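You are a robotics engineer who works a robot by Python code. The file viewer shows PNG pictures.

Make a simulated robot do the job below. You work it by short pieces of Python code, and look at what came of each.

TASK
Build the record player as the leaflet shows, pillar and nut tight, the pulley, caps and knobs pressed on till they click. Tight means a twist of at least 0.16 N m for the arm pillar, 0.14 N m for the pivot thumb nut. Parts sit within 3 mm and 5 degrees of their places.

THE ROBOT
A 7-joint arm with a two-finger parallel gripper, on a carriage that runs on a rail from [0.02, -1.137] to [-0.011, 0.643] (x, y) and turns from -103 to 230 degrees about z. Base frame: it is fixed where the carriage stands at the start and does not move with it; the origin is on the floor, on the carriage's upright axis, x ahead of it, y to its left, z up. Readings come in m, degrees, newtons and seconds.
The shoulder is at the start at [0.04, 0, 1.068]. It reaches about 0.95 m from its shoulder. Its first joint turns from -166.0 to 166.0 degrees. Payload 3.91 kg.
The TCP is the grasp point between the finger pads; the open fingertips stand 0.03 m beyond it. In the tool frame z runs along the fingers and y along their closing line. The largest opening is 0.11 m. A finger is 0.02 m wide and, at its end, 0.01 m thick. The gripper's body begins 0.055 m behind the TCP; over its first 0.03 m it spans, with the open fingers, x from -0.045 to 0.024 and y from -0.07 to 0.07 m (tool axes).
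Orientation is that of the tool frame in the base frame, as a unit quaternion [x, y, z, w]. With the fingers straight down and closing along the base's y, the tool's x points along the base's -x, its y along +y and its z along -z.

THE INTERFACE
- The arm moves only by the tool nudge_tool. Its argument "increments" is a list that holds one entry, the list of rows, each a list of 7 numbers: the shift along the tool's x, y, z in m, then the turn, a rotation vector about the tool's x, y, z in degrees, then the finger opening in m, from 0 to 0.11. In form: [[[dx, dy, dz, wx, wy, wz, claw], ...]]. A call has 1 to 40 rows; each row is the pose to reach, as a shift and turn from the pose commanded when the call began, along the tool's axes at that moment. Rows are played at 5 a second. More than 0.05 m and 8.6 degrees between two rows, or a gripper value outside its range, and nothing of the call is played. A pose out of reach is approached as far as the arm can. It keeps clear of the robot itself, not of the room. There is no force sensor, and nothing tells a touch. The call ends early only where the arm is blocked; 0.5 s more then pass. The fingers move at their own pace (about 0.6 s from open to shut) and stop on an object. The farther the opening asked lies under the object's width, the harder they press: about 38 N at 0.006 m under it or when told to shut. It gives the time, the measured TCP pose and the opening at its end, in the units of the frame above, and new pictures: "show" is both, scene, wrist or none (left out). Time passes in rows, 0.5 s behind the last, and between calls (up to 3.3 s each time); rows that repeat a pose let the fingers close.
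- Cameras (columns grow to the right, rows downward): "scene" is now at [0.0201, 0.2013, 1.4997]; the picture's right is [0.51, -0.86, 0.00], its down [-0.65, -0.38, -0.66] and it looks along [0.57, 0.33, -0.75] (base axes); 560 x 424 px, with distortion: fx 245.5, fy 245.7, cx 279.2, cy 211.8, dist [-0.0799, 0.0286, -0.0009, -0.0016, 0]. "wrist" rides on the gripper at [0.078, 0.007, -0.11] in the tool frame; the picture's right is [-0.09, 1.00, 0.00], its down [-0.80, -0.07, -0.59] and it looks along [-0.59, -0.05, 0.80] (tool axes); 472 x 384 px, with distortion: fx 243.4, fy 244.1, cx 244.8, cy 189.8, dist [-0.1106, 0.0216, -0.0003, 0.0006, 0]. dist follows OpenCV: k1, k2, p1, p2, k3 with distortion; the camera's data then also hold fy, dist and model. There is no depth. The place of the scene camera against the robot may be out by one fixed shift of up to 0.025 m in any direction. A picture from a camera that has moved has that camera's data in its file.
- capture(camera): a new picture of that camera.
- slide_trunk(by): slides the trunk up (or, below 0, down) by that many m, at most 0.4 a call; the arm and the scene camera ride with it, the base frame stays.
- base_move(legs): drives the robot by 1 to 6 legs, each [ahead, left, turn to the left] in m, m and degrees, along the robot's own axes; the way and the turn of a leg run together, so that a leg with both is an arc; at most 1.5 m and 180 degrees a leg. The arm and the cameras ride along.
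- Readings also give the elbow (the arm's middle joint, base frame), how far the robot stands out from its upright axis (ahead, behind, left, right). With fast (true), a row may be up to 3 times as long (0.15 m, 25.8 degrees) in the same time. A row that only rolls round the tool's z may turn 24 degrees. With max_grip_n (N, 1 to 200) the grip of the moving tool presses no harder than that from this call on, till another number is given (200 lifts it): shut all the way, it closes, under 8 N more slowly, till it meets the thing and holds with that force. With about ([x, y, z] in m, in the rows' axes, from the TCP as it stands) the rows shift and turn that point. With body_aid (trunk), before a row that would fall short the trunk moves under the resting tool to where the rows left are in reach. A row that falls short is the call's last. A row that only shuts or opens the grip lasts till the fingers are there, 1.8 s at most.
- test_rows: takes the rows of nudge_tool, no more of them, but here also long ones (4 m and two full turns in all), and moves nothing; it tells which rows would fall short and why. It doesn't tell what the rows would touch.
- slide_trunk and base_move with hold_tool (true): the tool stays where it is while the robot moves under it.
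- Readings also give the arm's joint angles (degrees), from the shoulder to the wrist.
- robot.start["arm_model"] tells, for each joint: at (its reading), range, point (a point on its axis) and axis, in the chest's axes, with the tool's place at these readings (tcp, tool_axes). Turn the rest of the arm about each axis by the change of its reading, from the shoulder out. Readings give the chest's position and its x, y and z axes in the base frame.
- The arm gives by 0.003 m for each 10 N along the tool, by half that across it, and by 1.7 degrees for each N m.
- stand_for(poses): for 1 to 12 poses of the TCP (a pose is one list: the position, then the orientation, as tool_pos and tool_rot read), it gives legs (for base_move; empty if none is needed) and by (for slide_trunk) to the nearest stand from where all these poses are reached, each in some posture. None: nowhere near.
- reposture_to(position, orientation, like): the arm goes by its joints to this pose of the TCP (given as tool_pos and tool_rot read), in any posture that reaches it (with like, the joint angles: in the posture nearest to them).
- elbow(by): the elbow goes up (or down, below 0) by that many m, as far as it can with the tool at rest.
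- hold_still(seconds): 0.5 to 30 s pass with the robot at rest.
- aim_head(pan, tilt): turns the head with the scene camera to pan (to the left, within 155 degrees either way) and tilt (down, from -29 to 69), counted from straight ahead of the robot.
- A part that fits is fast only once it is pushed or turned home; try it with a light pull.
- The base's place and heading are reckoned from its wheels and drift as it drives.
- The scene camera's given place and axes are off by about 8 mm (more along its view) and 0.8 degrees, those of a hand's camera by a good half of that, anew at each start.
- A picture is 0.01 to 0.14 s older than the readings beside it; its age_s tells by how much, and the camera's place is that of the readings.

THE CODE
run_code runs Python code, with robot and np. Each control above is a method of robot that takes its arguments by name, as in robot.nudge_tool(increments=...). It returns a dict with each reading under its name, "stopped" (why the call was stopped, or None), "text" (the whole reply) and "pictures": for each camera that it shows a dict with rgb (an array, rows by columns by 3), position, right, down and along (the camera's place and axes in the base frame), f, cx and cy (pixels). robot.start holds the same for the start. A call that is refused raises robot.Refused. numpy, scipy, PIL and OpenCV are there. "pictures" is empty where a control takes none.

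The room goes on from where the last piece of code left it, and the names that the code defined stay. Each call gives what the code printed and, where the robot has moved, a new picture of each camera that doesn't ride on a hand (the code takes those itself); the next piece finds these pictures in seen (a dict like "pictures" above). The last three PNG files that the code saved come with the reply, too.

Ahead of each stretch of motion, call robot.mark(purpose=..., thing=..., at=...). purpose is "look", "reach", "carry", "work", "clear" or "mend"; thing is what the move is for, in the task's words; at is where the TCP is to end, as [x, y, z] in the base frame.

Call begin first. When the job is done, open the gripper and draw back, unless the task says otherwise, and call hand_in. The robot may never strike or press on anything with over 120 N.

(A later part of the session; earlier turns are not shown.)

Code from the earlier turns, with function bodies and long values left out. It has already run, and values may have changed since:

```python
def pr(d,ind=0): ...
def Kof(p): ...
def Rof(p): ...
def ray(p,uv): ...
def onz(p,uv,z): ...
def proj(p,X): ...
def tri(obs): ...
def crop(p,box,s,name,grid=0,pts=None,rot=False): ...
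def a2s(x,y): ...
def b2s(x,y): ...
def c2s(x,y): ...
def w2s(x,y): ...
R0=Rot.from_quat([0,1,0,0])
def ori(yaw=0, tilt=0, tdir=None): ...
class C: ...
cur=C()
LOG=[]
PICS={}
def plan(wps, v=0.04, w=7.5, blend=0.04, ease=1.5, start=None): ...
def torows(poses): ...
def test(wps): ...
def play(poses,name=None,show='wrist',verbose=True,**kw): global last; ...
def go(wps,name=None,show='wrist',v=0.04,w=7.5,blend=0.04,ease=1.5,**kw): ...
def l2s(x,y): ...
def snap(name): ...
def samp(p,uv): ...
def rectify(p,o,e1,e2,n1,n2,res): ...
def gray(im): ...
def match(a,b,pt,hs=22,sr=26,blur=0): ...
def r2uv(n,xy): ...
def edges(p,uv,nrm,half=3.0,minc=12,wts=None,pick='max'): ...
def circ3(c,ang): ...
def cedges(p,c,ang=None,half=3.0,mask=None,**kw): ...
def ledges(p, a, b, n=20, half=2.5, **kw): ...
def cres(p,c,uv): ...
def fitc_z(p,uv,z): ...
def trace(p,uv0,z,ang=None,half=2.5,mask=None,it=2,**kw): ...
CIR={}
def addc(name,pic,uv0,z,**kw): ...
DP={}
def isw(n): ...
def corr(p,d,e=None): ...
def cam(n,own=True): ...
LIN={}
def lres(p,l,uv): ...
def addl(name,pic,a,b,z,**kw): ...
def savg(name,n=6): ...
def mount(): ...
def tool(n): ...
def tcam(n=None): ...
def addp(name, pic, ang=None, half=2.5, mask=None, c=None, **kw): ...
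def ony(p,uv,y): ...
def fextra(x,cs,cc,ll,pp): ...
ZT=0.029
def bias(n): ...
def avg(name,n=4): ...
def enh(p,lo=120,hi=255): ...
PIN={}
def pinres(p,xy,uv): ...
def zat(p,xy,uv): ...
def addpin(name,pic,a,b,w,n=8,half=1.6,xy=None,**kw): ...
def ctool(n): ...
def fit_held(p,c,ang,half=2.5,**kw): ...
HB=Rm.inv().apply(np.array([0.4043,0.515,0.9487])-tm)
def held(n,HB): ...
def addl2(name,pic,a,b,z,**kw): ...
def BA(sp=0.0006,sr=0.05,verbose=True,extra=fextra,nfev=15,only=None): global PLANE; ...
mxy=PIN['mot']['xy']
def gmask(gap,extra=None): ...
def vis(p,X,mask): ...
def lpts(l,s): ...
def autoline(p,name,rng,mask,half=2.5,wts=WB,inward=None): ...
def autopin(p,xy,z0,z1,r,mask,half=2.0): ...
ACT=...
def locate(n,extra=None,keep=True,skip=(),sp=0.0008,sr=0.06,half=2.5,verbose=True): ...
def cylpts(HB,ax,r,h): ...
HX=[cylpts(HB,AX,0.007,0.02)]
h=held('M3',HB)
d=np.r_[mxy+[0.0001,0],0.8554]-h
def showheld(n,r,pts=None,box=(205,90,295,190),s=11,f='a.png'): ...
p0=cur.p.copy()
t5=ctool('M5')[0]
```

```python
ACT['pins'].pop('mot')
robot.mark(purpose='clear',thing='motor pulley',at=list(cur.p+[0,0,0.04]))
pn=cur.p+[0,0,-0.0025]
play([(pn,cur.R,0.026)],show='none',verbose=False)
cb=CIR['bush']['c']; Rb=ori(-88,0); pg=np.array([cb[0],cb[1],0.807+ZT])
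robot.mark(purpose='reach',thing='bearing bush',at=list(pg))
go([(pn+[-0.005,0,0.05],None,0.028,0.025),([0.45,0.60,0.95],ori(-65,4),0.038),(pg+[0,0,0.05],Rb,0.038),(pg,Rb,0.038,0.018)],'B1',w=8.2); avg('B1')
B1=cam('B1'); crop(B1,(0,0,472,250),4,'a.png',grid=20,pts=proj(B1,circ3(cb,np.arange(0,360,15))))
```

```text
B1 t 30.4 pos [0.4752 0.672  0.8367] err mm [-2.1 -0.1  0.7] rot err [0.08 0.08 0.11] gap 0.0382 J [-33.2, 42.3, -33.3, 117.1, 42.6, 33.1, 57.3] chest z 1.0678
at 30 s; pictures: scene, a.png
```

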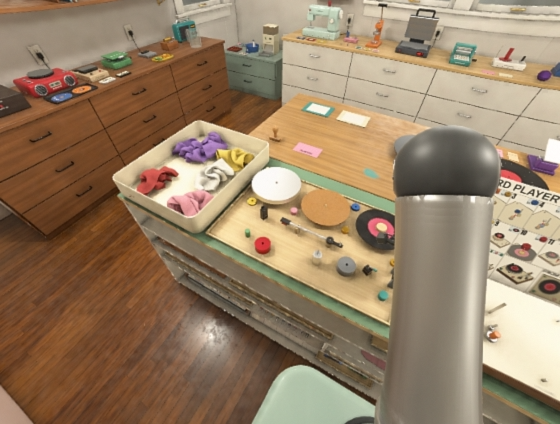

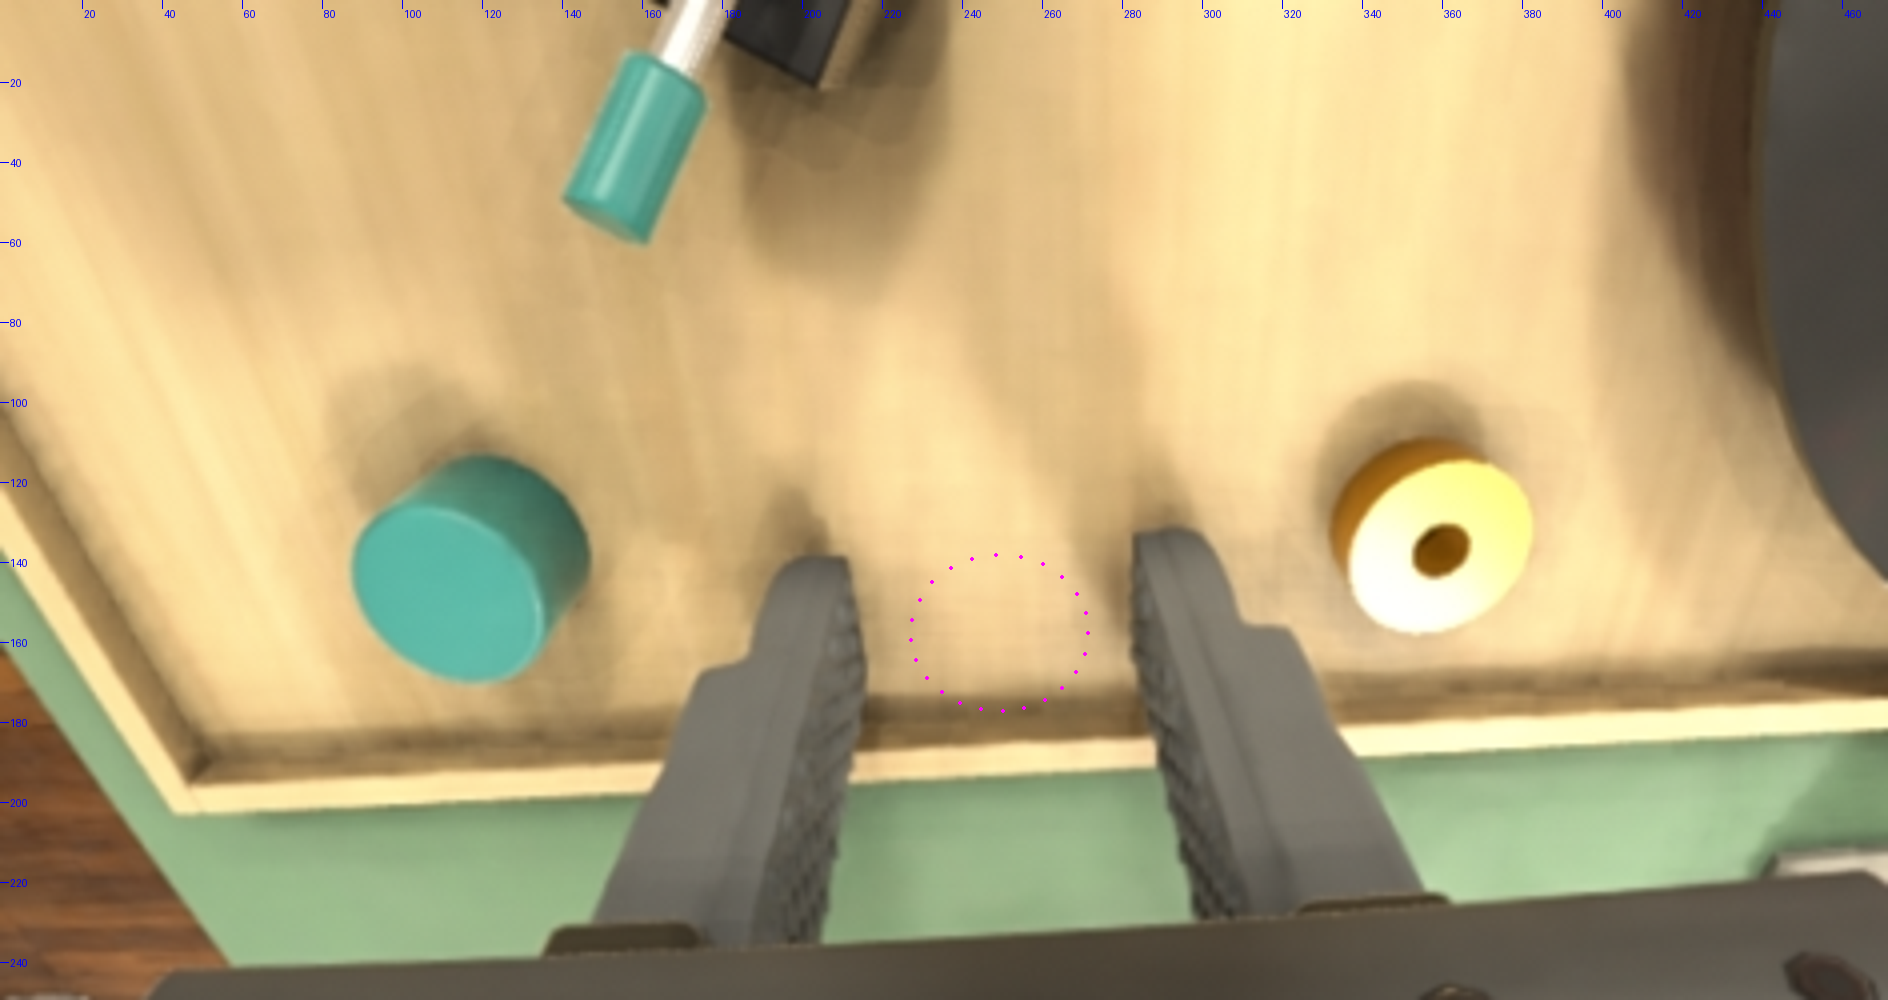

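```python
B1=cam('B1')
c,e=trace(B1,[(337,145),(360,115),(382.5,130),(357,157.5)],0.815,half=2); print('bush now',c)
c2,e=trace(B1,[(88,140),(103,126),(135,152),(117,170)],0.8225,half=2); print('teal now',c2,CIR['teal']['c'])
print('rim',onz(B1,[(44,202.5),(250,192.5),(470,181.5)],0.812), onz(cam('M1'),[(325,221.5),(357,100),(380,5)],0.812))
print('cue',onz(B1,(204,21.5),0.805),onz(B1,(180,9),0.805), onz(cam('M1'),[(434,88),(445.5,78)],0.805))
pl=plan([(pn+[-0.005,0,0.05],ori(0,15),0.028,0.025),([0.45,0.60,0.95],ori(-65,4),0.038),(pg+[0,0,0.05],Rb,0.038),(pg,Rb,0.038,0.018)],w=8.2,start=(pn,ori(0,15),0.026))
for p_,R_,g_ in pl: print(p_,np.round((R_*R0.inv()).as_euler('ZYX',degrees=True),1),round(g_,4))
print(LOG[-1][4]['text']); print(LOG[-2][4]['text'])
savg('S2'); crop(PICS['S2'],(400,250,560,400),7,'a.png',grid=20)
```

```text
bush now [0.5356 0.682  0.815  0.0122]
teal now [0.407  0.685  0.8225 0.0127] [0.4064 0.6851 0.8236 0.0126]
rim [[0.3347 0.6437 0.812 ]
 [0.4767 0.6462 0.812 ]
 [0.6199 0.6485 0.812 ]] [[0.7409 0.6501 0.812 ]
 [0.4705 0.6418 0.812 ]
 [0.3735 0.6398 0.812 ]]
cue [0.4596 0.7365 0.805 ] [0.4497 0.7421 0.805 ] [[0.4629 0.7376 0.805 ]
 [0.4504 0.7459 0.805 ]]
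[0.4085 0.4202 0.9008] [  0. -15.   0.] 0.0263
[0.4063 0.4203 0.9235] [  0. -15.   0.] 0.0272
[0.4073 0.431  0.941 ] [ -3.3 -14.5   0.3] 0.0285
[0.4122 0.4513 0.9438] [-11.4 -13.2   0.9] 0.0297
[0.4179 0.4736 0.9448] [-19.6 -11.8   1.4] 0.031
[0.4236 0.4959 0.9457] [-27.6 -10.4   1.6] 0.0322
[0.4292 0.5182 0.9466] [-35.7  -9.    1.6] 0.0334
[0.4349 0.5404 0.9475] [-43.7  -7.5   1.4] 0.0347
[0.4405 0.5627 0.9484] [-51.7  -6.2   1.1] 0.0359
[0.4463 0.5841 0.9468] [-59.6  -4.8   0.5] 0.0372
[0.4532 0.607  0.9392] [-67.6  -3.5   0.1] 0.038
[0.4626 0.6334 0.9203] [-75.7  -2.1   0.2] 0.038
[0.4721 0.6585 0.8979] [-83.7  -0.7   0.1] 0.038
[0.4767 0.6707 0.8762] [-88.   0.   0.] 0.038
[0.4773 0.6721 0.8584] [-88.   0.   0.] 0.038
[0.4773 0.6721 0.842 ] [-88.   0.   0.] 0.038
[0.4773 0.6721 0.836 ] [-88.   0.   0.] 0.038
t: 30.4
tool_pos: [0.4752, 0.672, 0.8367]
tool_rot: [0.694, 0.72, 0.0, -0.001]
finger_gap: 0.0382
joint angles: [-33.2, 42.3, -33.3, 117.1, 42.6, 33.1, 57.3]
elbow: [0.2734, 0.7616, 1.3252]
joints allow a turn about the tool's z of: [130.0, -320.0]
trunk travel left (down, up): [-0.513, 0.077]
robot x, y, heading: [-0.0096, 0.6274, -0.4]
stands out: [0.547, 0.209, 0.279, 1.977]
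chest position: [-0.0109, 0.6282, 1.0678]
chest axes: [[1.0, -0.0057, 0.0002], [0.0057, 1.0, 0.0], [-0.0002, 0.0, 1.0]]
head pan, tilt: [30.4, 48.8]
t: 26.7
tool_pos: [0.4088, 0.4207, 0.8932]
tool_rot: [0.0, 0.992, -0.001, 0.13]
finger_gap: 0.0256
joint angles: [25.8, 24.9, -6.9, 128.9, 39.0, 17.2, -68.6]
elbow: [0.1992, 0.5372, 1.3967]
joints allow a turn about the tool's z of: [270.0, -200.0]
trunk travel left (down, up): [-0.513, 0.077]
robot x, y, heading: [-0.0096, 0.6274, -0.4]
stands out: [0.45, 0.209, 0.279, 1.977]
chest position: [-0.0107, 0.6282, 1.0679]
chest axes: [[1.0, -0.0056, 0.0], [0.0056, 1.0, 0.0], [0.0, 0.0, 1.0]]
head pan, tilt: [30.4, 48.8]
at 30 s; pictures: a.png
```

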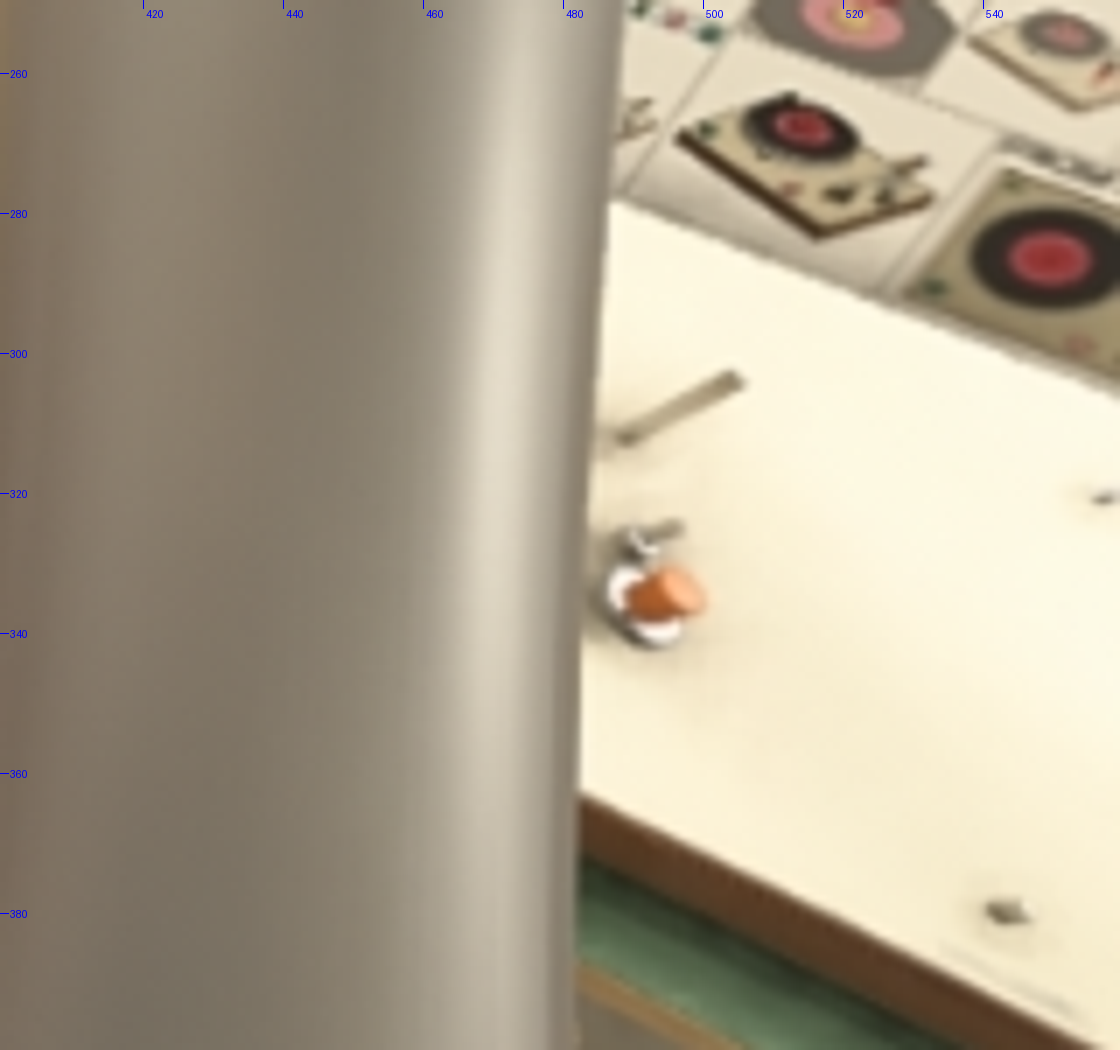

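```python
_plan=plan
def plan(wps,v=0.04,w=7.5,blend=0.04,ease=1.5,start=None):
    out=_plan(wps,v,w,blend,ease,start)
    # the opening changes in single steps, as soon as its leg begins
    s=start or (cur.p,cur.R,cur.g); gs=[s[2]]
    for q in wps: gs.append(q[2] if q[2] is not None else gs[-1])
    res=[];k=0
    for p,R,g in out:
        while k<len(gs)-1 and abs(g-gs[k])>1e-7:
            lo,hi=sorted((gs[k],gs[k+1])); k+=1
            if lo-1e-9<=g<=hi+1e-9: 
                if abs(g-gs[k])>1e-7: k-=1; g=gs[k+1]
                break
        res.append((p,R,g))
    return res
CIR['bush0']=CIR.pop('bush'); cb=c.copy()
pg=np.array([cb[0],cb[1],0.807+ZT]); robot.mark(purpose='mend',thing='bearing bush',at=list(pg))
go([(cur.p+[0,0,0.024],None,None,0.015),(pg+[0,0,0.024],None,None,0.025)],'B2',blend=0.01); avg('B2')
B2=cam('B2'); c=addp('bush','B2',ang=np.arange(0,360,10),c=[cb[0],cb[1],0.8152,0.012],half=3); print(ctool('B2')[0]-cur.p)
crop(B2,(0,0,472,250),3,'a.png',grid=20,pts=proj(B2,circ3(c,np.arange(0,360,15))))
```

```text
B2 t 31.9 pos [0.5357 0.6824 0.8599] err mm [ 0.1  0.4 -0.1] rot err [0.08 0.08 0.11] gap 0.0382 J [-34.4, 46.1, -37.1, 105.1, 39.8, 42.8, 62.8] chest z 1.068
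bush B2 [0.5366 0.6816 0.8152 0.0121] d mm [ 1.  -0.4  0.   0.1] 36 0.12
[ 0.0011  0.0001 -0.0001]
at 32 s; pictures: scene, a.png
```

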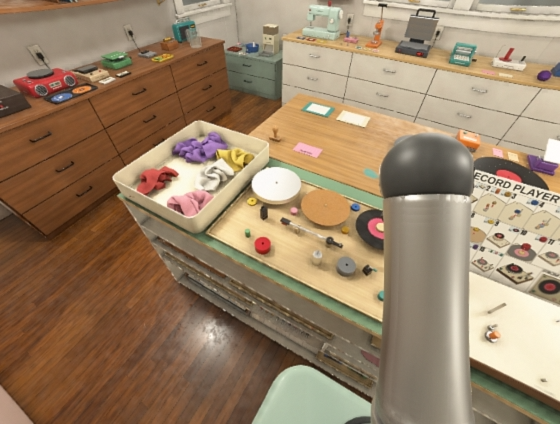

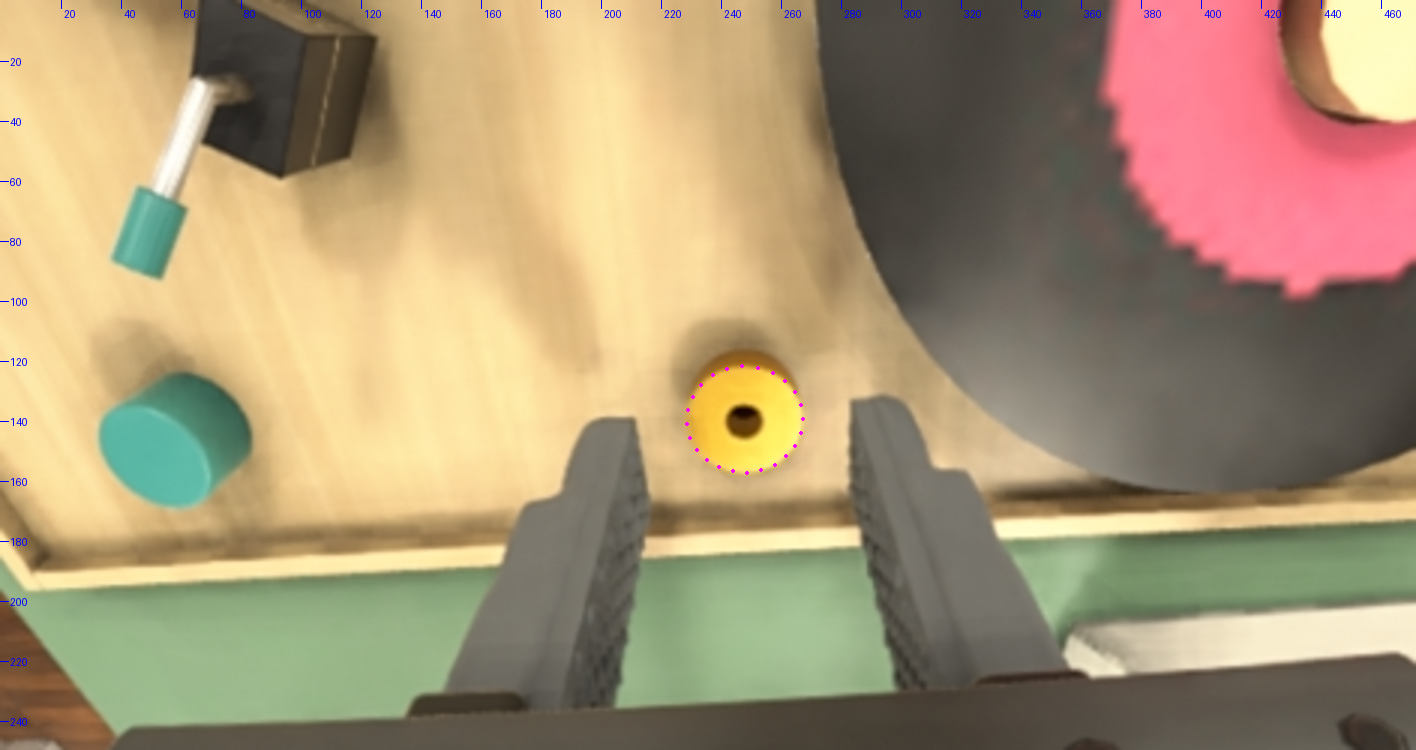

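```python
t,R=ctool('B2'); d=np.array([c[0],c[1],0.807+ZT])-t
robot.mark(purpose='reach',thing='bearing bush',at=list(cur.p+d))
ps=plan([(cur.p+d,None,None,0.012)]); ps+=[(ps[-1][0],ps[-1][1],0.015)]
play(ps,'B3'); avg('B3')
B3=cam('B3'); t,R=ctool('B3'); c=addp('bush','B3',ang=np.r_[-150:-30:8,30:150:8],c=[t[0],t[1],0.8152,0.012],half=3); print(t, c[:3]-t)
crop(B3,(200,110,300,200),10,'a.png',grid=10,pts=proj(B3,circ3(c,np.arange(0,360,15))))
```

```text
B3 t 33.5 pos [0.5348 0.6812 0.837 ] err mm [-0.7 -0.3  0.9] rot err [0.08 0.08 0.11] gap 0.0223 J [-32.9, 48.3, -35.0, 105.1, 41.5, 40.3, 61.4] chest z 1.068
bush B3 [0.5353 0.6818 0.8152 0.0122] d mm [ 0.1 -0.3  0.   0.2] 28 0.11
[0.5352 0.6821 0.8357] [ 0.0001 -0.0003 -0.0205]
at 34 s; pictures: scene, a.png
```

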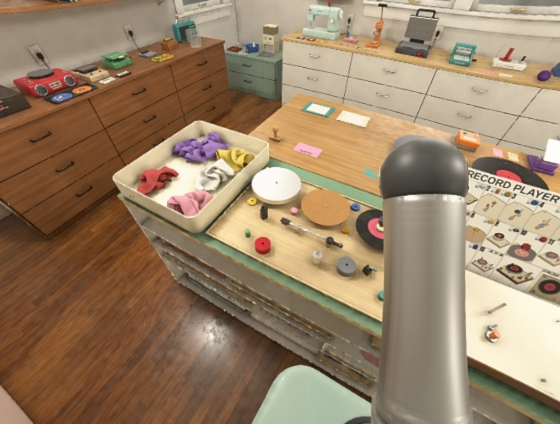

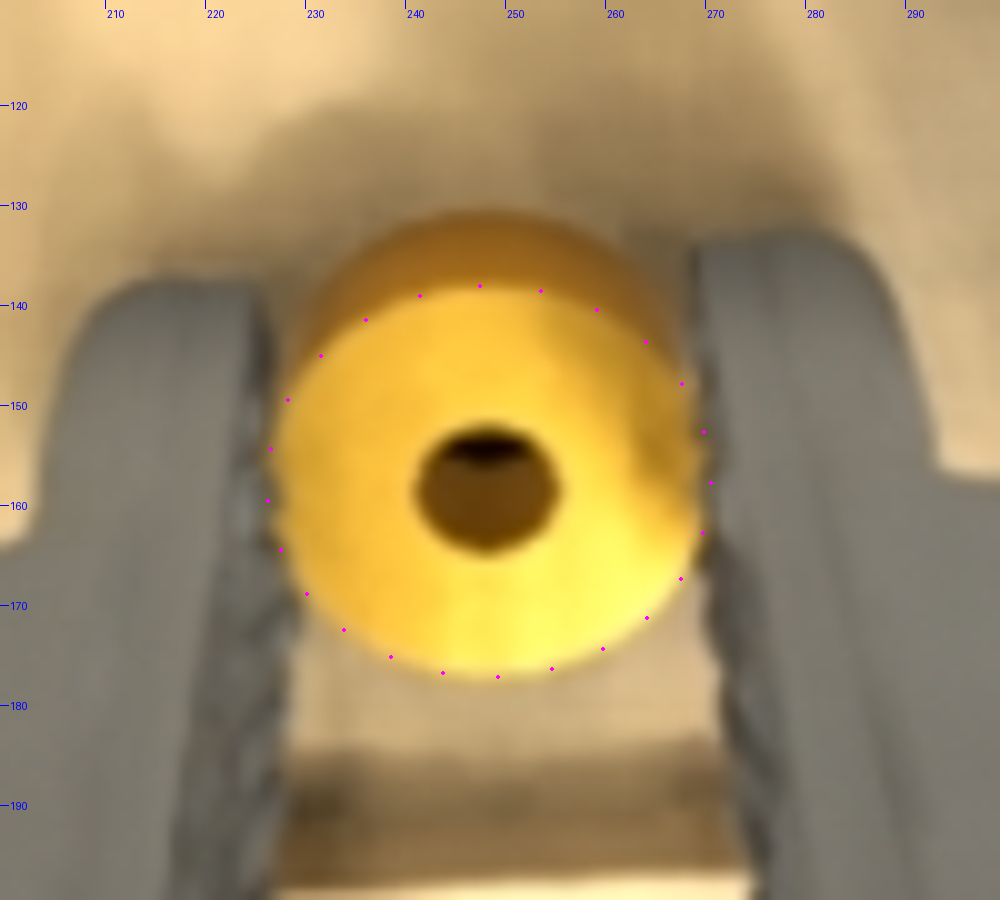

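```python
CIR['bush']['obs'].pop('B3'); addp('bush','B1',ang=np.arange(0,360,10),c=[cb[0],cb[1],0.8152,0.012])
for n in ('B1','B2','B3'):
    m=gmask(PICS[n]['gap']); addp('rec',n,ang=np.arange(150,330,2),mask=m,half=3)
    addp('teal',n,ang=np.arange(0,360,10),mask=m,half=3)
addl('trayright','B1',(50,202.3),(145,198),0.812,half=1.5); e_=LIN['trayright']['obs']['B1']; addl('trayright','B1',(350,188),(465,182),0.812,half=1.5); LIN['trayright']['obs']['B1']=np.vstack([e_,LIN['trayright']['obs']['B1']])
addl('trayright','B2',(12,196.3),(155,188.5),0.812,half=1.5); e_=LIN['trayright']['obs']['B2']; addl('trayright','B2',(345,180),(465,174),0.812,half=1.5); LIN['trayright']['obs']['B2']=np.vstack([e_,LIN['trayright']['obs']['B2']])
BA(only=['B1','B2','B3','bush','rec','teal','trayright','bush0'])
B3=cam('B3'); t,R=ctool('B3'); zb=CIR['bush']['c'][2]
c,e,s=fit_held(B3,[t[0],t[1],zb,0.0121],np.r_[-150:-30:8,30:150:8]); c2,e=trace(B3,e,zb,ang=np.r_[-150:-30:8,30:150:8],half=1.5); ch,e=trace(B3,[(241,158.5),(248,152),(255.6,158.5),(248,165)],zb,half=1.5,ang=np.arange(0,360,15)); print(c,c2*1e3,ch*1e3,t)
for hh in (0.008,0.009,0.010):
    print(hh,fit_held(B3,[c2[0],c2[1],zb-hh,c2[3]],np.r_[40:140:8])[0])
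crop(B3,(0,0,472,250),3,'a.png',grid=20)
```

```text
bush B1 [0.5355 0.6821 0.8152 0.0122] d mm [-0.1  0.1  0.   0.2] 36 0.1
rec B1 [0.6305 0.7567 0.8304 0.0844] d mm [-3.4  0.3  0.  -2.6] 15 0.17
teal B1 [0.4078 0.6855 0.8236 0.0125] d mm [ 1.4  0.4  0.  -0. ] 31 0.17
rec B2 [0.6377 0.7616 0.8304 0.0919] d mm [3.8 5.2 0.  4.9] 36 0.58
teal B2 [0.408  0.6853 0.8236 0.0127] d mm [1.6 0.2 0.  0.1] 33 0.15
rec B3 [0.6408 0.7629 0.8304 0.0949] d mm [6.9 6.5 0.  7.8] 32 0.45
teal B3 [0.4065 0.6855 0.8236 0.0128] d mm [0.1 0.4 0.  0.2] 32 0.21
trayright B1 [0.0184 0.6368 0.812 ] 20 0.12
trayright B1 [0.018  0.6371 0.812 ] 20 0.1
trayright B2 [0.0156 0.6374 0.812 ] 20 0.1
trayright B2 [0.0157 0.6374 0.812 ] 20 0.11
it 7 cost 770 w mm [-1.3848  2.6227 19.1104] deg [-0.0717 -0.0903 -0.2686]
  dp B1 [0.3  0.37 1.37] [ 0.08 -0.02 -0.26]
  dp B2 [-0.51 -0.13 -0.25] [ 0.02  0.1  -0.14]
  dp B3 [-0.75 -0.71 -1.78] [ 0.02  0.19 -0.01]
  c rec [0.634  0.7569 0.8306 0.0871] [0.5 0.3 0.7 0.2]
  c teal [0.4074 0.6852 0.823  0.0127] [0.3 0.3 0.6 0. ]
  c bush0 [0.4781 0.6724 0.8159 0.0119] [0.4 0.3 0.7 0.1]
  c bush [0.536  0.6815 0.8154 0.0121] [0.4 0.3 0.7 0.1]
  l trayright [0.0147 0.6378 0.8116] [1.5 3.  3.8]
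big {'dp_B1': 36, 'dp_B2': 13, 'dp_B3': 26, 'dp_M1': 21, 'rec_M1': 19, 'rec_B1': 22, 'rec_B2': 210, 'rec_B3': 115, 'teal_M1': 19, 'motbase_M2': 45, 'motbase_M1': 44}
[0.5346 0.682  0.8154 0.0121] [534.5989 682.1128 815.4097  11.8667] [534.5091 682.1069 815.4097   3.7903] [0.5344 0.6814 0.8339]
0.008 [0.5345 0.6828 0.8074 0.0119]
0.009 [0.5344 0.6824 0.8064 0.0119]
0.01 [0.5344 0.682  0.8054 0.0119]
at 34 s; pictures: a.png
```

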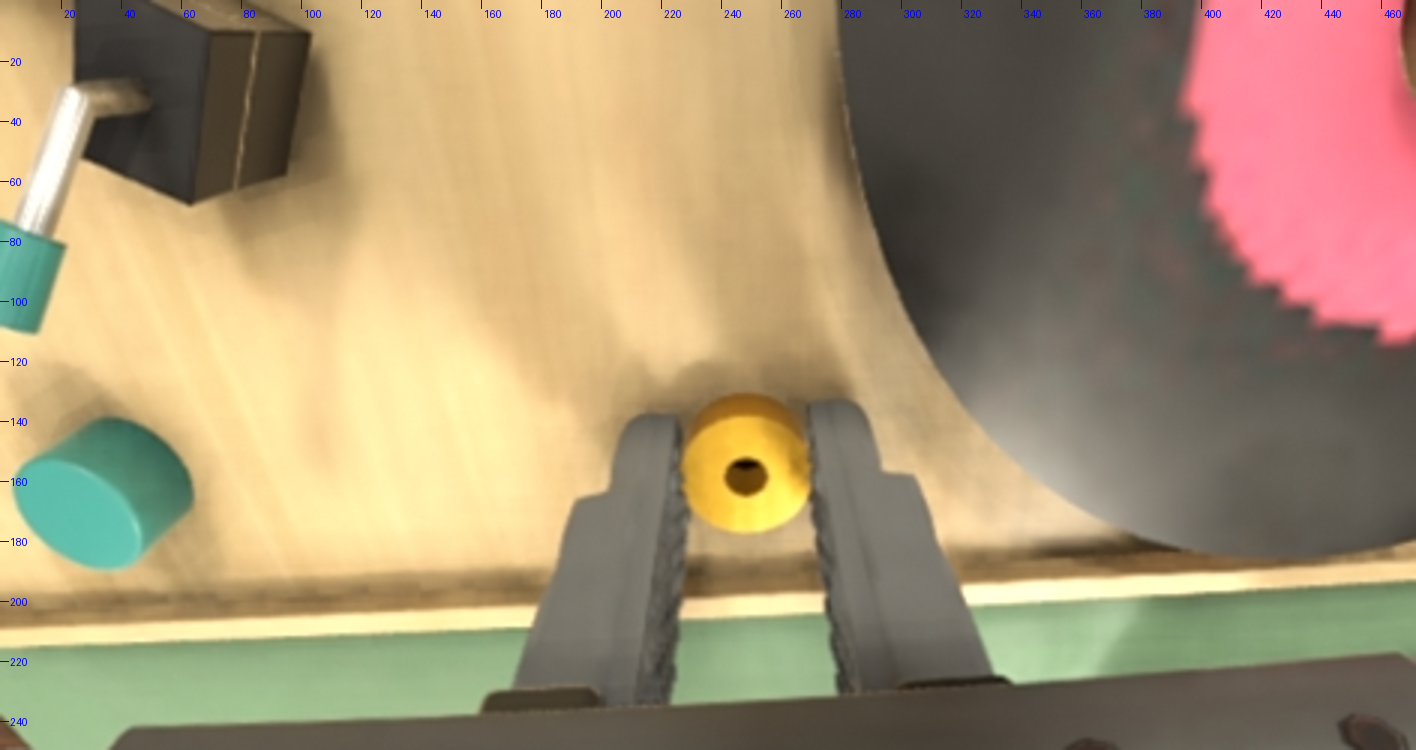

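```python
def circ3s(p,c,ang):
    X=circ3(c,ang)
    if len(c)>4:
        a=np.radians(ang); n=np.c_[np.cos(a),np.sin(a)]; f=((np.array(p['position'])[:2]-X[:,:2])*n).sum(1)>0; X[f,2]-=c[4]
    return X
def cres(p,c,uv):
    c=np.asarray(c); uv=np.asarray(uv).reshape(-1,2); d=ray(p,uv); o=np.array(p['position']); z=np.full(len(uv),c[2])
    X=o+d*((z-o[2])/d[:,2])[:,None]; a=np.arctan2(X[:,1]-c[1],X[:,0]-c[0])
    if len(c)>4:
        f=((o[:2]-X[:,:2])*np.c_[np.cos(a),np.sin(a)]).sum(1)>0; z[f]-=c[4]
        X=o+d*((z-o[2])/d[:,2])[:,None]; a=np.arctan2(X[:,1]-c[1],X[:,0]-c[0])
    Y=np.c_[c[0]+c[3]*np.cos(a),c[1]+c[3]*np.sin(a),z]; q=proj(p,Y).reshape(-1,2); tg=proj(p,Y+1e-5*np.c_[-np.sin(a),np.cos(a),0*a]).reshape(-1,2)-q
    n=np.c_[tg[:,1],-tg[:,0]]; n/=np.linalg.norm(n,axis=1)[:,None]
    return ((uv-q)*n).sum(1)
CIR['rec']['c']=np.r_[0.6348,0.7568,0.8304,0.0875,0.002]
for n in ('B1','B2','B3'): DP[n]=np.zeros(6)
CIR['rec']['obs'].pop('S1')
BA(only=['B1','B2','B3','bush','rec','teal','trayright','bush0','recpost'])
for n,e in CIR['rec']['obs'].items(): print(n,np.round(cres(cam(n),CIR['rec']['c'],e),1))
```

```text
it 5 cost 716 w mm [-1.5424  2.5789 18.8843] deg [-0.0945 -0.0389 -0.2323]
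  dp B1 [0.12 0.33 1.3 ] [ 0.01 -0.05 -0.18]
  dp B2 [-0.35 -0.03  0.14] [ 0.03  0.08 -0.13]
  dp B3 [-0.49 -0.65 -1.3 ] [ 0.02  0.13 -0.02]
  c rec [0.6337 0.7568 0.8321 0.0864 0.0023] [0.5 0.3 0.7 0.2 0.4]
  c recpost [0.6348 0.7568 0.8385 0.0182] [0.6 0.4 0.8 0.1]
  c teal [0.4072 0.6852 0.8231 0.0127] [0.3 0.3 0.6 0. ]
  c bush0 [0.478  0.6724 0.816  0.0119] [0.3 0.3 0.6 0.1]
  c bush [0.5362 0.6813 0.8148 0.0122] [0.4 0.3 0.7 0.1]
  l trayright [0.0144 0.6361 0.8093] [1.5 3.  3.7]
big {'dp_B1': 19, 'dp_B3': 14, 'dp_M1': 20, 'rec_M1': 32, 'rec_B2': 211, 'rec_B3': 111, 'teal_M1': 19, 'motbase_M2': 46, 'motbase_M1': 43}
W1 [ 0.2  0.1  0.2  0.3  0.2  0.1  0.1  0.2  0.2 -0.1  0.   0.3  0.3  0.1  0.2  0.3  0.1  0.1  0.2 -0.2  0.   0.   0.  -0.   0.1 -0.  -0.1 -0.2 -0.3 -0.2 -0.1
 -0.2 -0.1  0.  -0.   0.  -0.1 -0. ]
M1 [ 0.4  0.4  0.6  0.4  0.3  0.3  0.   0.4  0.4  0.4  0.4  0.5  0.5  0.4  0.4  0.6  0.5 -0.   0.1  0.2 -0.4  0.7  0.8  0.5  0.3  0.1  0.3  0.4  0.3  0.2  0.3
  0.4  0.4  0.3  0.5 -0.6 -0.3 -0.3 -0.5 -0.4 -0.3 -0.  -0.7  0.3]
B1 [ 0.   0.1  0.  -0.   0.1 -0.3 -0.4 -0.3  0.1 -0.3  0.1  0.   0.3  0.1  0.3]
B2 [-2.  -2.3 -1.8 -0.9 -1.9  1.6  1.6  1.4  1.4  1.5  1.2  1.2  1.2  0.9  0.9  0.8  0.1  0.  -0.1  0.1 -0.   0.   0.2  0.2 -0.4 -0.5 -0.5  0.3 -0.2 -1.6 -1.8
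 -0.4 -0.5 -0.3 -0.6 -0.5]
B3 [-2.3  0.2  0.  -0.1  0.  -0.4 -0.1 -0.2 -0.3  0.   0.   0.1  0.1  0.3  0.4  0.5  0.5  0.6  0.8 -0.3  0.7  0.7  0.9  1.2  1.2 -1.  -0.7 -0.8 -0.7 -0.9 -1.4
 -1.7]
at 34 s; pictures: none, as the robot has not moved
```

```python
c=np.array([0.6348,0.7568,0.8304,0.0875])
crop(PICS['B3'],(265,0,472,200),7,'a.png',grid=10,pts=np.vstack([CIR['rec']['obs']['B3']]))
crop(PICS['B2'],(255,0,472,175),7,'b.png',grid=10,pts=np.vstack([CIR['rec']['obs']['B2']]))
```

```text
at 34 s; pictures: a.png, b.png
```

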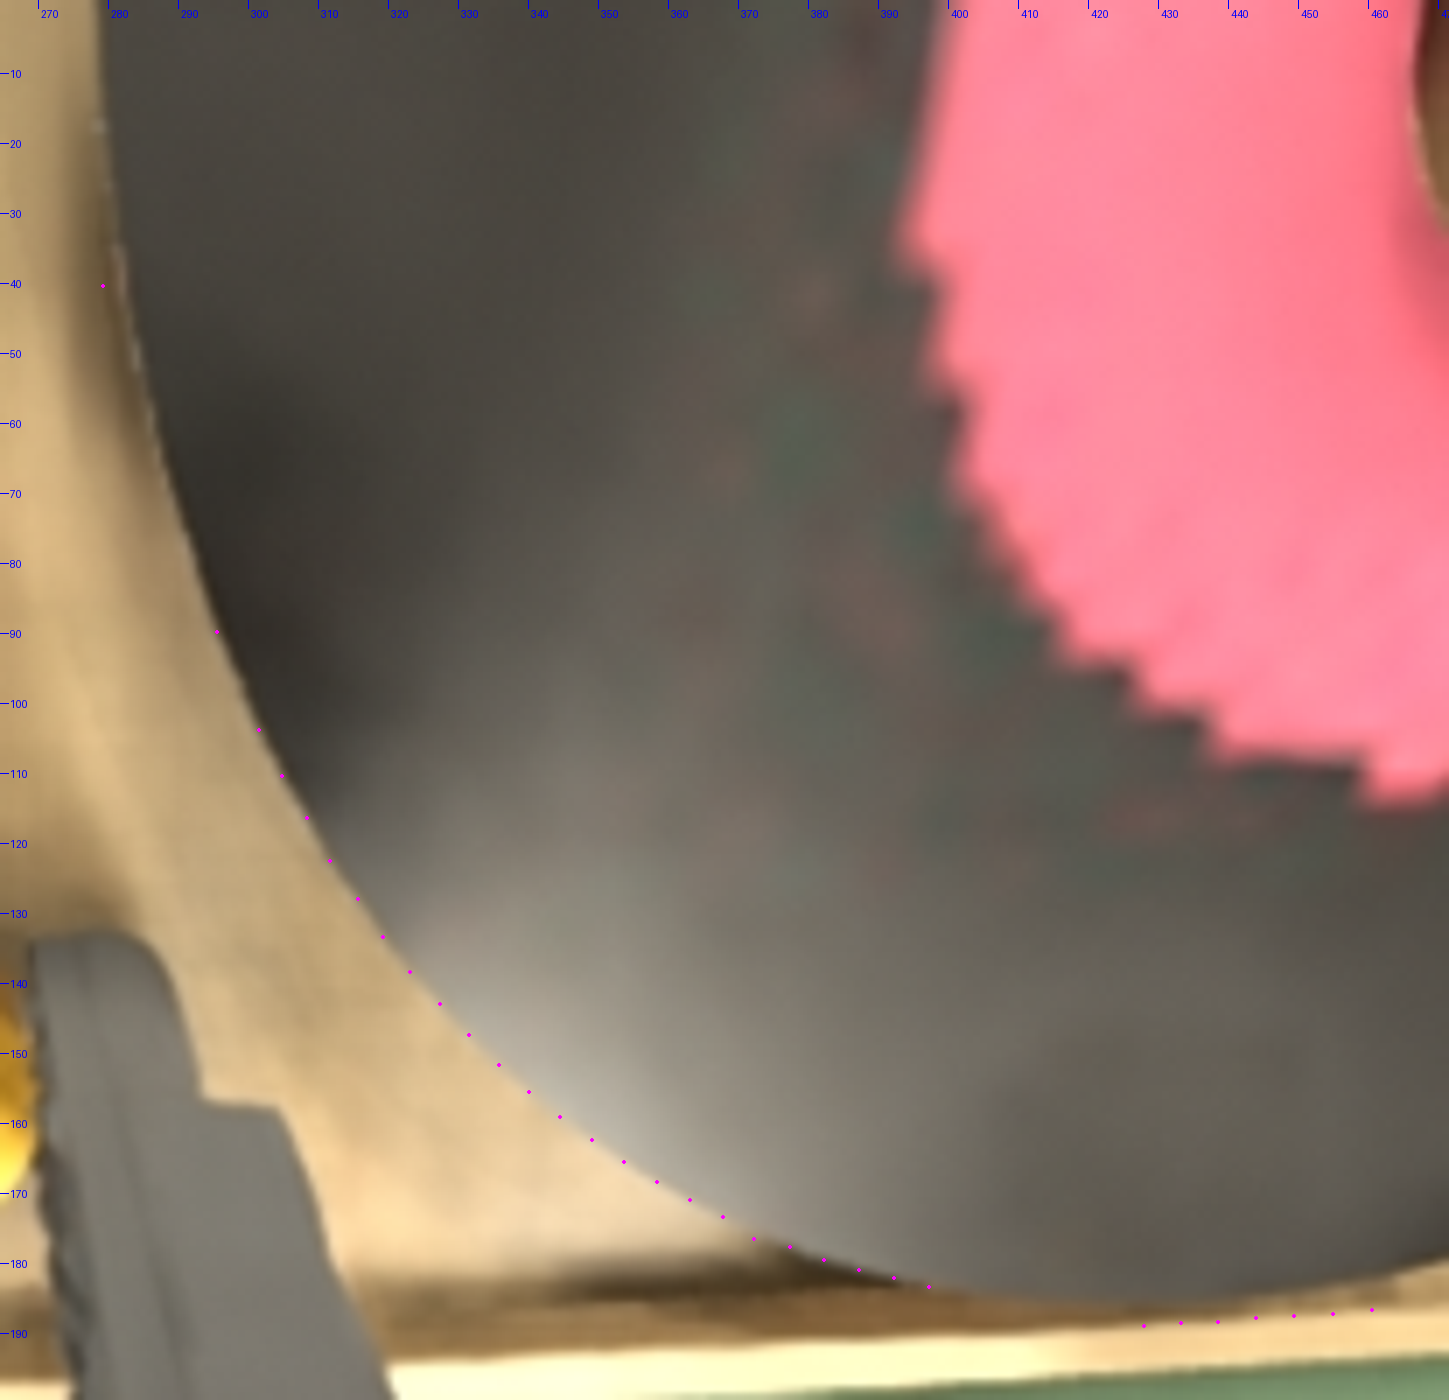

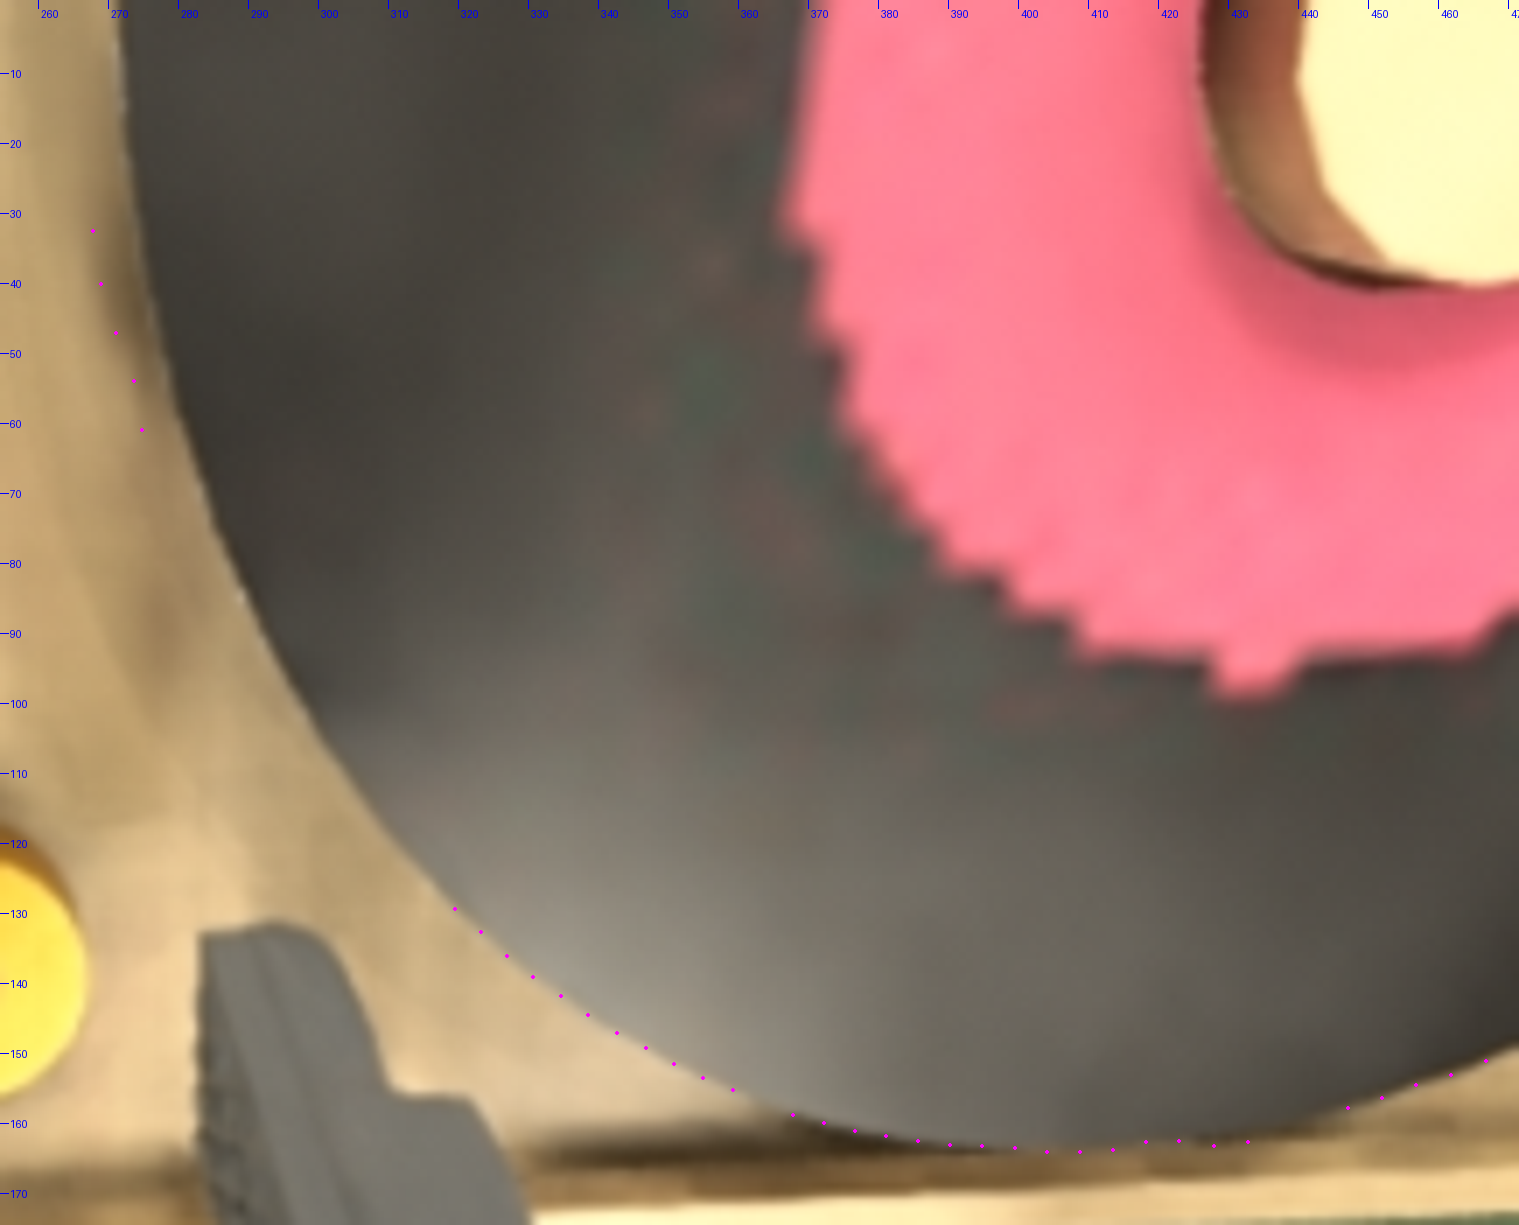

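```python
def retrace(name,pic,uv0,z,ang,half=1.5,**kw):
    p=cam(pic); c,e=trace(p,uv0,z,ang=ang,half=half,mask=gmask(PICS[pic].get('gap',0.11)) if isw(pic) else None,**kw); CIR.setdefault(name,{'c':c,'obs':{}})['obs'][pic]=e; print(name,pic,c,len(e),np.round(cres(p,c,e).std(),2)); return c
retrace('rec','B3',[(279,5),(295.5,90),(331,147),(387,181),(430,186),(468,180.5)],0.83,np.arange(150,300,2))
retrace('rec','B2',[(271.5,5),(289,85),(319.5,129.5),(385,162.5),(452,156.5),(467,151)],0.83,np.arange(150,330,2))
retrace('rec','B1',[(442,10),(439,50),(444,100),(456,128),(469,143)],0.83,np.arange(150,260,2))
for n in ('B1','B2','B3'): DP[n]=np.zeros(6)
BA(only=['B1','B2','B3','bush','rec','teal','trayright','bush0','recpost','spin','idl'])
for n,e in CIR['rec']['obs'].items(): print(n,np.round(cres(cam(n),CIR['rec']['c'],e),1))
```

```text
rec B3 [0.6332 0.7553 0.83   0.0852] 43 0.18
rec B2 [0.6366 0.7559 0.83   0.087 ] 49 0.19
rec B1 [0.6258 0.7509 0.83   0.0769] 15 0.31
it 4 cost 379 w mm [-1.8693  2.7361 18.7222] deg [-0.0308  0.074  -0.265 ]
  dp B1 [0.07 0.33 1.22] [ 0.04  0.01 -0.12]
  dp B2 [-1.21  0.12 -0.3 ] [-0.01  0.01  0.07]
  dp B3 [-0.01 -0.14 -0.32] [-0.01 -0.04  0.07]
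  c rec [0.635  0.7566 0.8302 0.0867 0.0016] [0.5 0.3 0.7 0.2 0.4]
  c recpost [0.6354 0.7567 0.8374 0.0182] [0.6 0.4 0.7 0.1]
  c teal [0.407  0.6851 0.8232 0.0127] [0.3 0.3 0.6 0. ]
  c bush0 [0.4779 0.6722 0.8157 0.0119] [0.3 0.3 0.6 0.1]
  c bush [0.5353 0.6823 0.8163 0.0121] [0.3 0.3 0.7 0.1]
  l trayright [0.0174 0.6376 0.813 ] [1.5 2.9 3.7]
  q spin [0.4827 0.4232] [0.5 0.3]
  q idl [0.438 0.422] [0.5 0.4]
big {'rec_M1': 18, 'rec_B1': 44, 'teal_M1': 18, 'motbase_M2': 48, 'motbase_M1': 39}
W1 [ 0.1  0.   0.1  0.1  0.1 -0.1 -0.1 -0.  -0.  -0.3 -0.2 -0.  -0.  -0.2 -0.1 -0.  -0.2 -0.2 -0.1 -0.4 -0.2 -0.1 -0.1 -0.1  0.1 -0.  -0.  -0.1 -0.2 -0.1 -0.
 -0.1 -0.   0.1  0.   0.1 -0.  -0. ]
M1 [ 0.3  0.3  0.5  0.3  0.1  0.1 -0.2  0.1  0.1  0.1  0.   0.   0.  -0.1 -0.1  0.1  0.  -0.5 -0.2 -0.1 -0.7  0.5  0.6  0.3  0.2  0.1  0.3  0.4  0.3  0.2  0.3
  0.4  0.4  0.4  0.6 -0.4 -0.   0.  -0.1 -0.1  0.   0.2 -0.6  0.5]
B1 [-0.1 -0.3 -1.2 -0.2 -0.2 -0.4 -0.4  0.3 -0.1  0.3  0.4  0.5  0.6  0.5  0.7]
B2 [ 0.2 -0.4 -0.1  0.3  0.1  0.3  0.2  0.1  0.1  0.  -0.   0.3 -0.   0.   0.1 -0.2  0.  -0.1 -0.3 -0.1  0.  -0.1  0.  -0.1 -0.2  0.2 -0.  -0.1  0.2 -0.   0.1
  0.1 -0.3 -0.4 -0.4 -0.4 -0.   0.   0.2  0.1 -0.1 -0.4 -0.4  0.   0.  -0.1  0.1 -0.1 -0.2]
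B3 [-0.1  0.2  0.5  0.4  0.4  0.2  0.1  0.4  0.1 -0.   0.2 -0.2 -0.2 -0.  -0.4 -0.3 -0.2 -0.4 -0.2 -0.3 -0.2 -0.1 -0.2  0.   0.1 -0.   0.1  0.1 -0.3 -0.3 -0.1
 -0.   0.1 -0.2  0.2  0.1  0.1  0.1 -0.2  0.2  0.2  0.2  0.5]
at 34 s; pictures: none, as the robot has not moved
```

```python
CIR['rec']['obs'].pop('B1')
for n in ('M1','M2'): CIR['motbase']['obs'].pop(n,None)
BA(only=['B3','bush','bush0','spin','idl','plleft'])
B3=cam('B3'); t,R=ctool('B3'); zb=0.8157
c2,e=trace(B3,proj(B3,circ3([t[0],t[1],zb,0.012],np.arange(0,360,30))),zb,ang=np.r_[-150:-30:8,30:150:8],half=1.8); ch,e=trace(B3,[(241,158.5),(248,152),(255.6,158.5),(248,165)],zb,half=1.5,ang=np.arange(0,360,15)); print(c2*1e3,ch*1e3,t)
HB=R.inv().apply(np.r_[(c2[:2]+ch[:2])/2,zb-0.01]-t); AX=R.inv().apply([0,0,1]); HX=[cylpts(HB,AX,0.012,0.01)]; print(HB)
def cmd_for(target,HB,R,b=0): return np.array(target)-R.apply(HB)-b
sxy=PIN['spin']['xy']; ZSP=0.9128
Rq=ori(-88,0); pa=cmd_for([*sxy,ZSP+0.016],HB,Rq)
robot.mark(purpose='carry',thing='bearing bush',at=list(pa-[0,0,0.079]))
go([(cur.p+[-0.005,0,0.07],None,None,0.03),([pa[0]+0.008,pa[1]+0.08,pa[2]+0.012],Rq,None),(pa,Rq,None,0.025)],'B4'); avg('B4')
O=locate('B4',HX); print('held',held('B4',HB),sxy)
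crop(PICS['B4'],(0,0,472,250),4,'a.png',grid=20,pts=np.vstack([o[2] for o in O]))
```

```text
it 2 cost 219 w mm [-1.8743  2.6573 19.0927] deg [-0.0567  0.0769 -0.2871]
  dp B3 [ 0.03 -0.06 -0.38] [-0.   -0.03  0.05]
  c bush0 [0.4782 0.6722 0.8156 0.0119] [0.3 0.3 0.6 0.1]
  c bush [0.5353 0.6815 0.8142 0.0122] [0.3 0.5 1.  0.1]
  l plleft [0.0308 0.5244 0.8491] [1.3 0.7 0.6]
  q spin [0.483  0.4233] [0.5 0.3]
  q idl [0.4384 0.422 ] [0.5 0.4]
big {'teal_M1': 14}
[535.2772 682.1442 815.7     11.9869] [535.1888 682.1389 815.7      3.8277] [0.5352 0.6821 0.8353]
[0.0001 0.0001 0.0296]
B4 t 36.3 pos [0.4835 0.4241 0.9572] err mm [ 0.5  0.9 -1.2] rot err [0.16 0.16 0.11] gap 0.0222 J [-9.8, 35.7, -44.3, 105.7, 31.4, 51.6, 38.2] chest z 1.0681
locate B4 [-0.14  0.14 -0.71] [ 0.   -0.01  0.05] sd [0.2  0.44 0.37] {'dp': (6, 1.7), 'plfront': (52, 0.6), 'spin': (10, 0.1), 'vol': (4, 2.2), 'idl': (2, 2.8)} track [ 1.27  1.3  -2.83]
held [0.4843 0.4246 0.926 ] [0.483  0.4233]
at 36 s; pictures: scene, a.png
```

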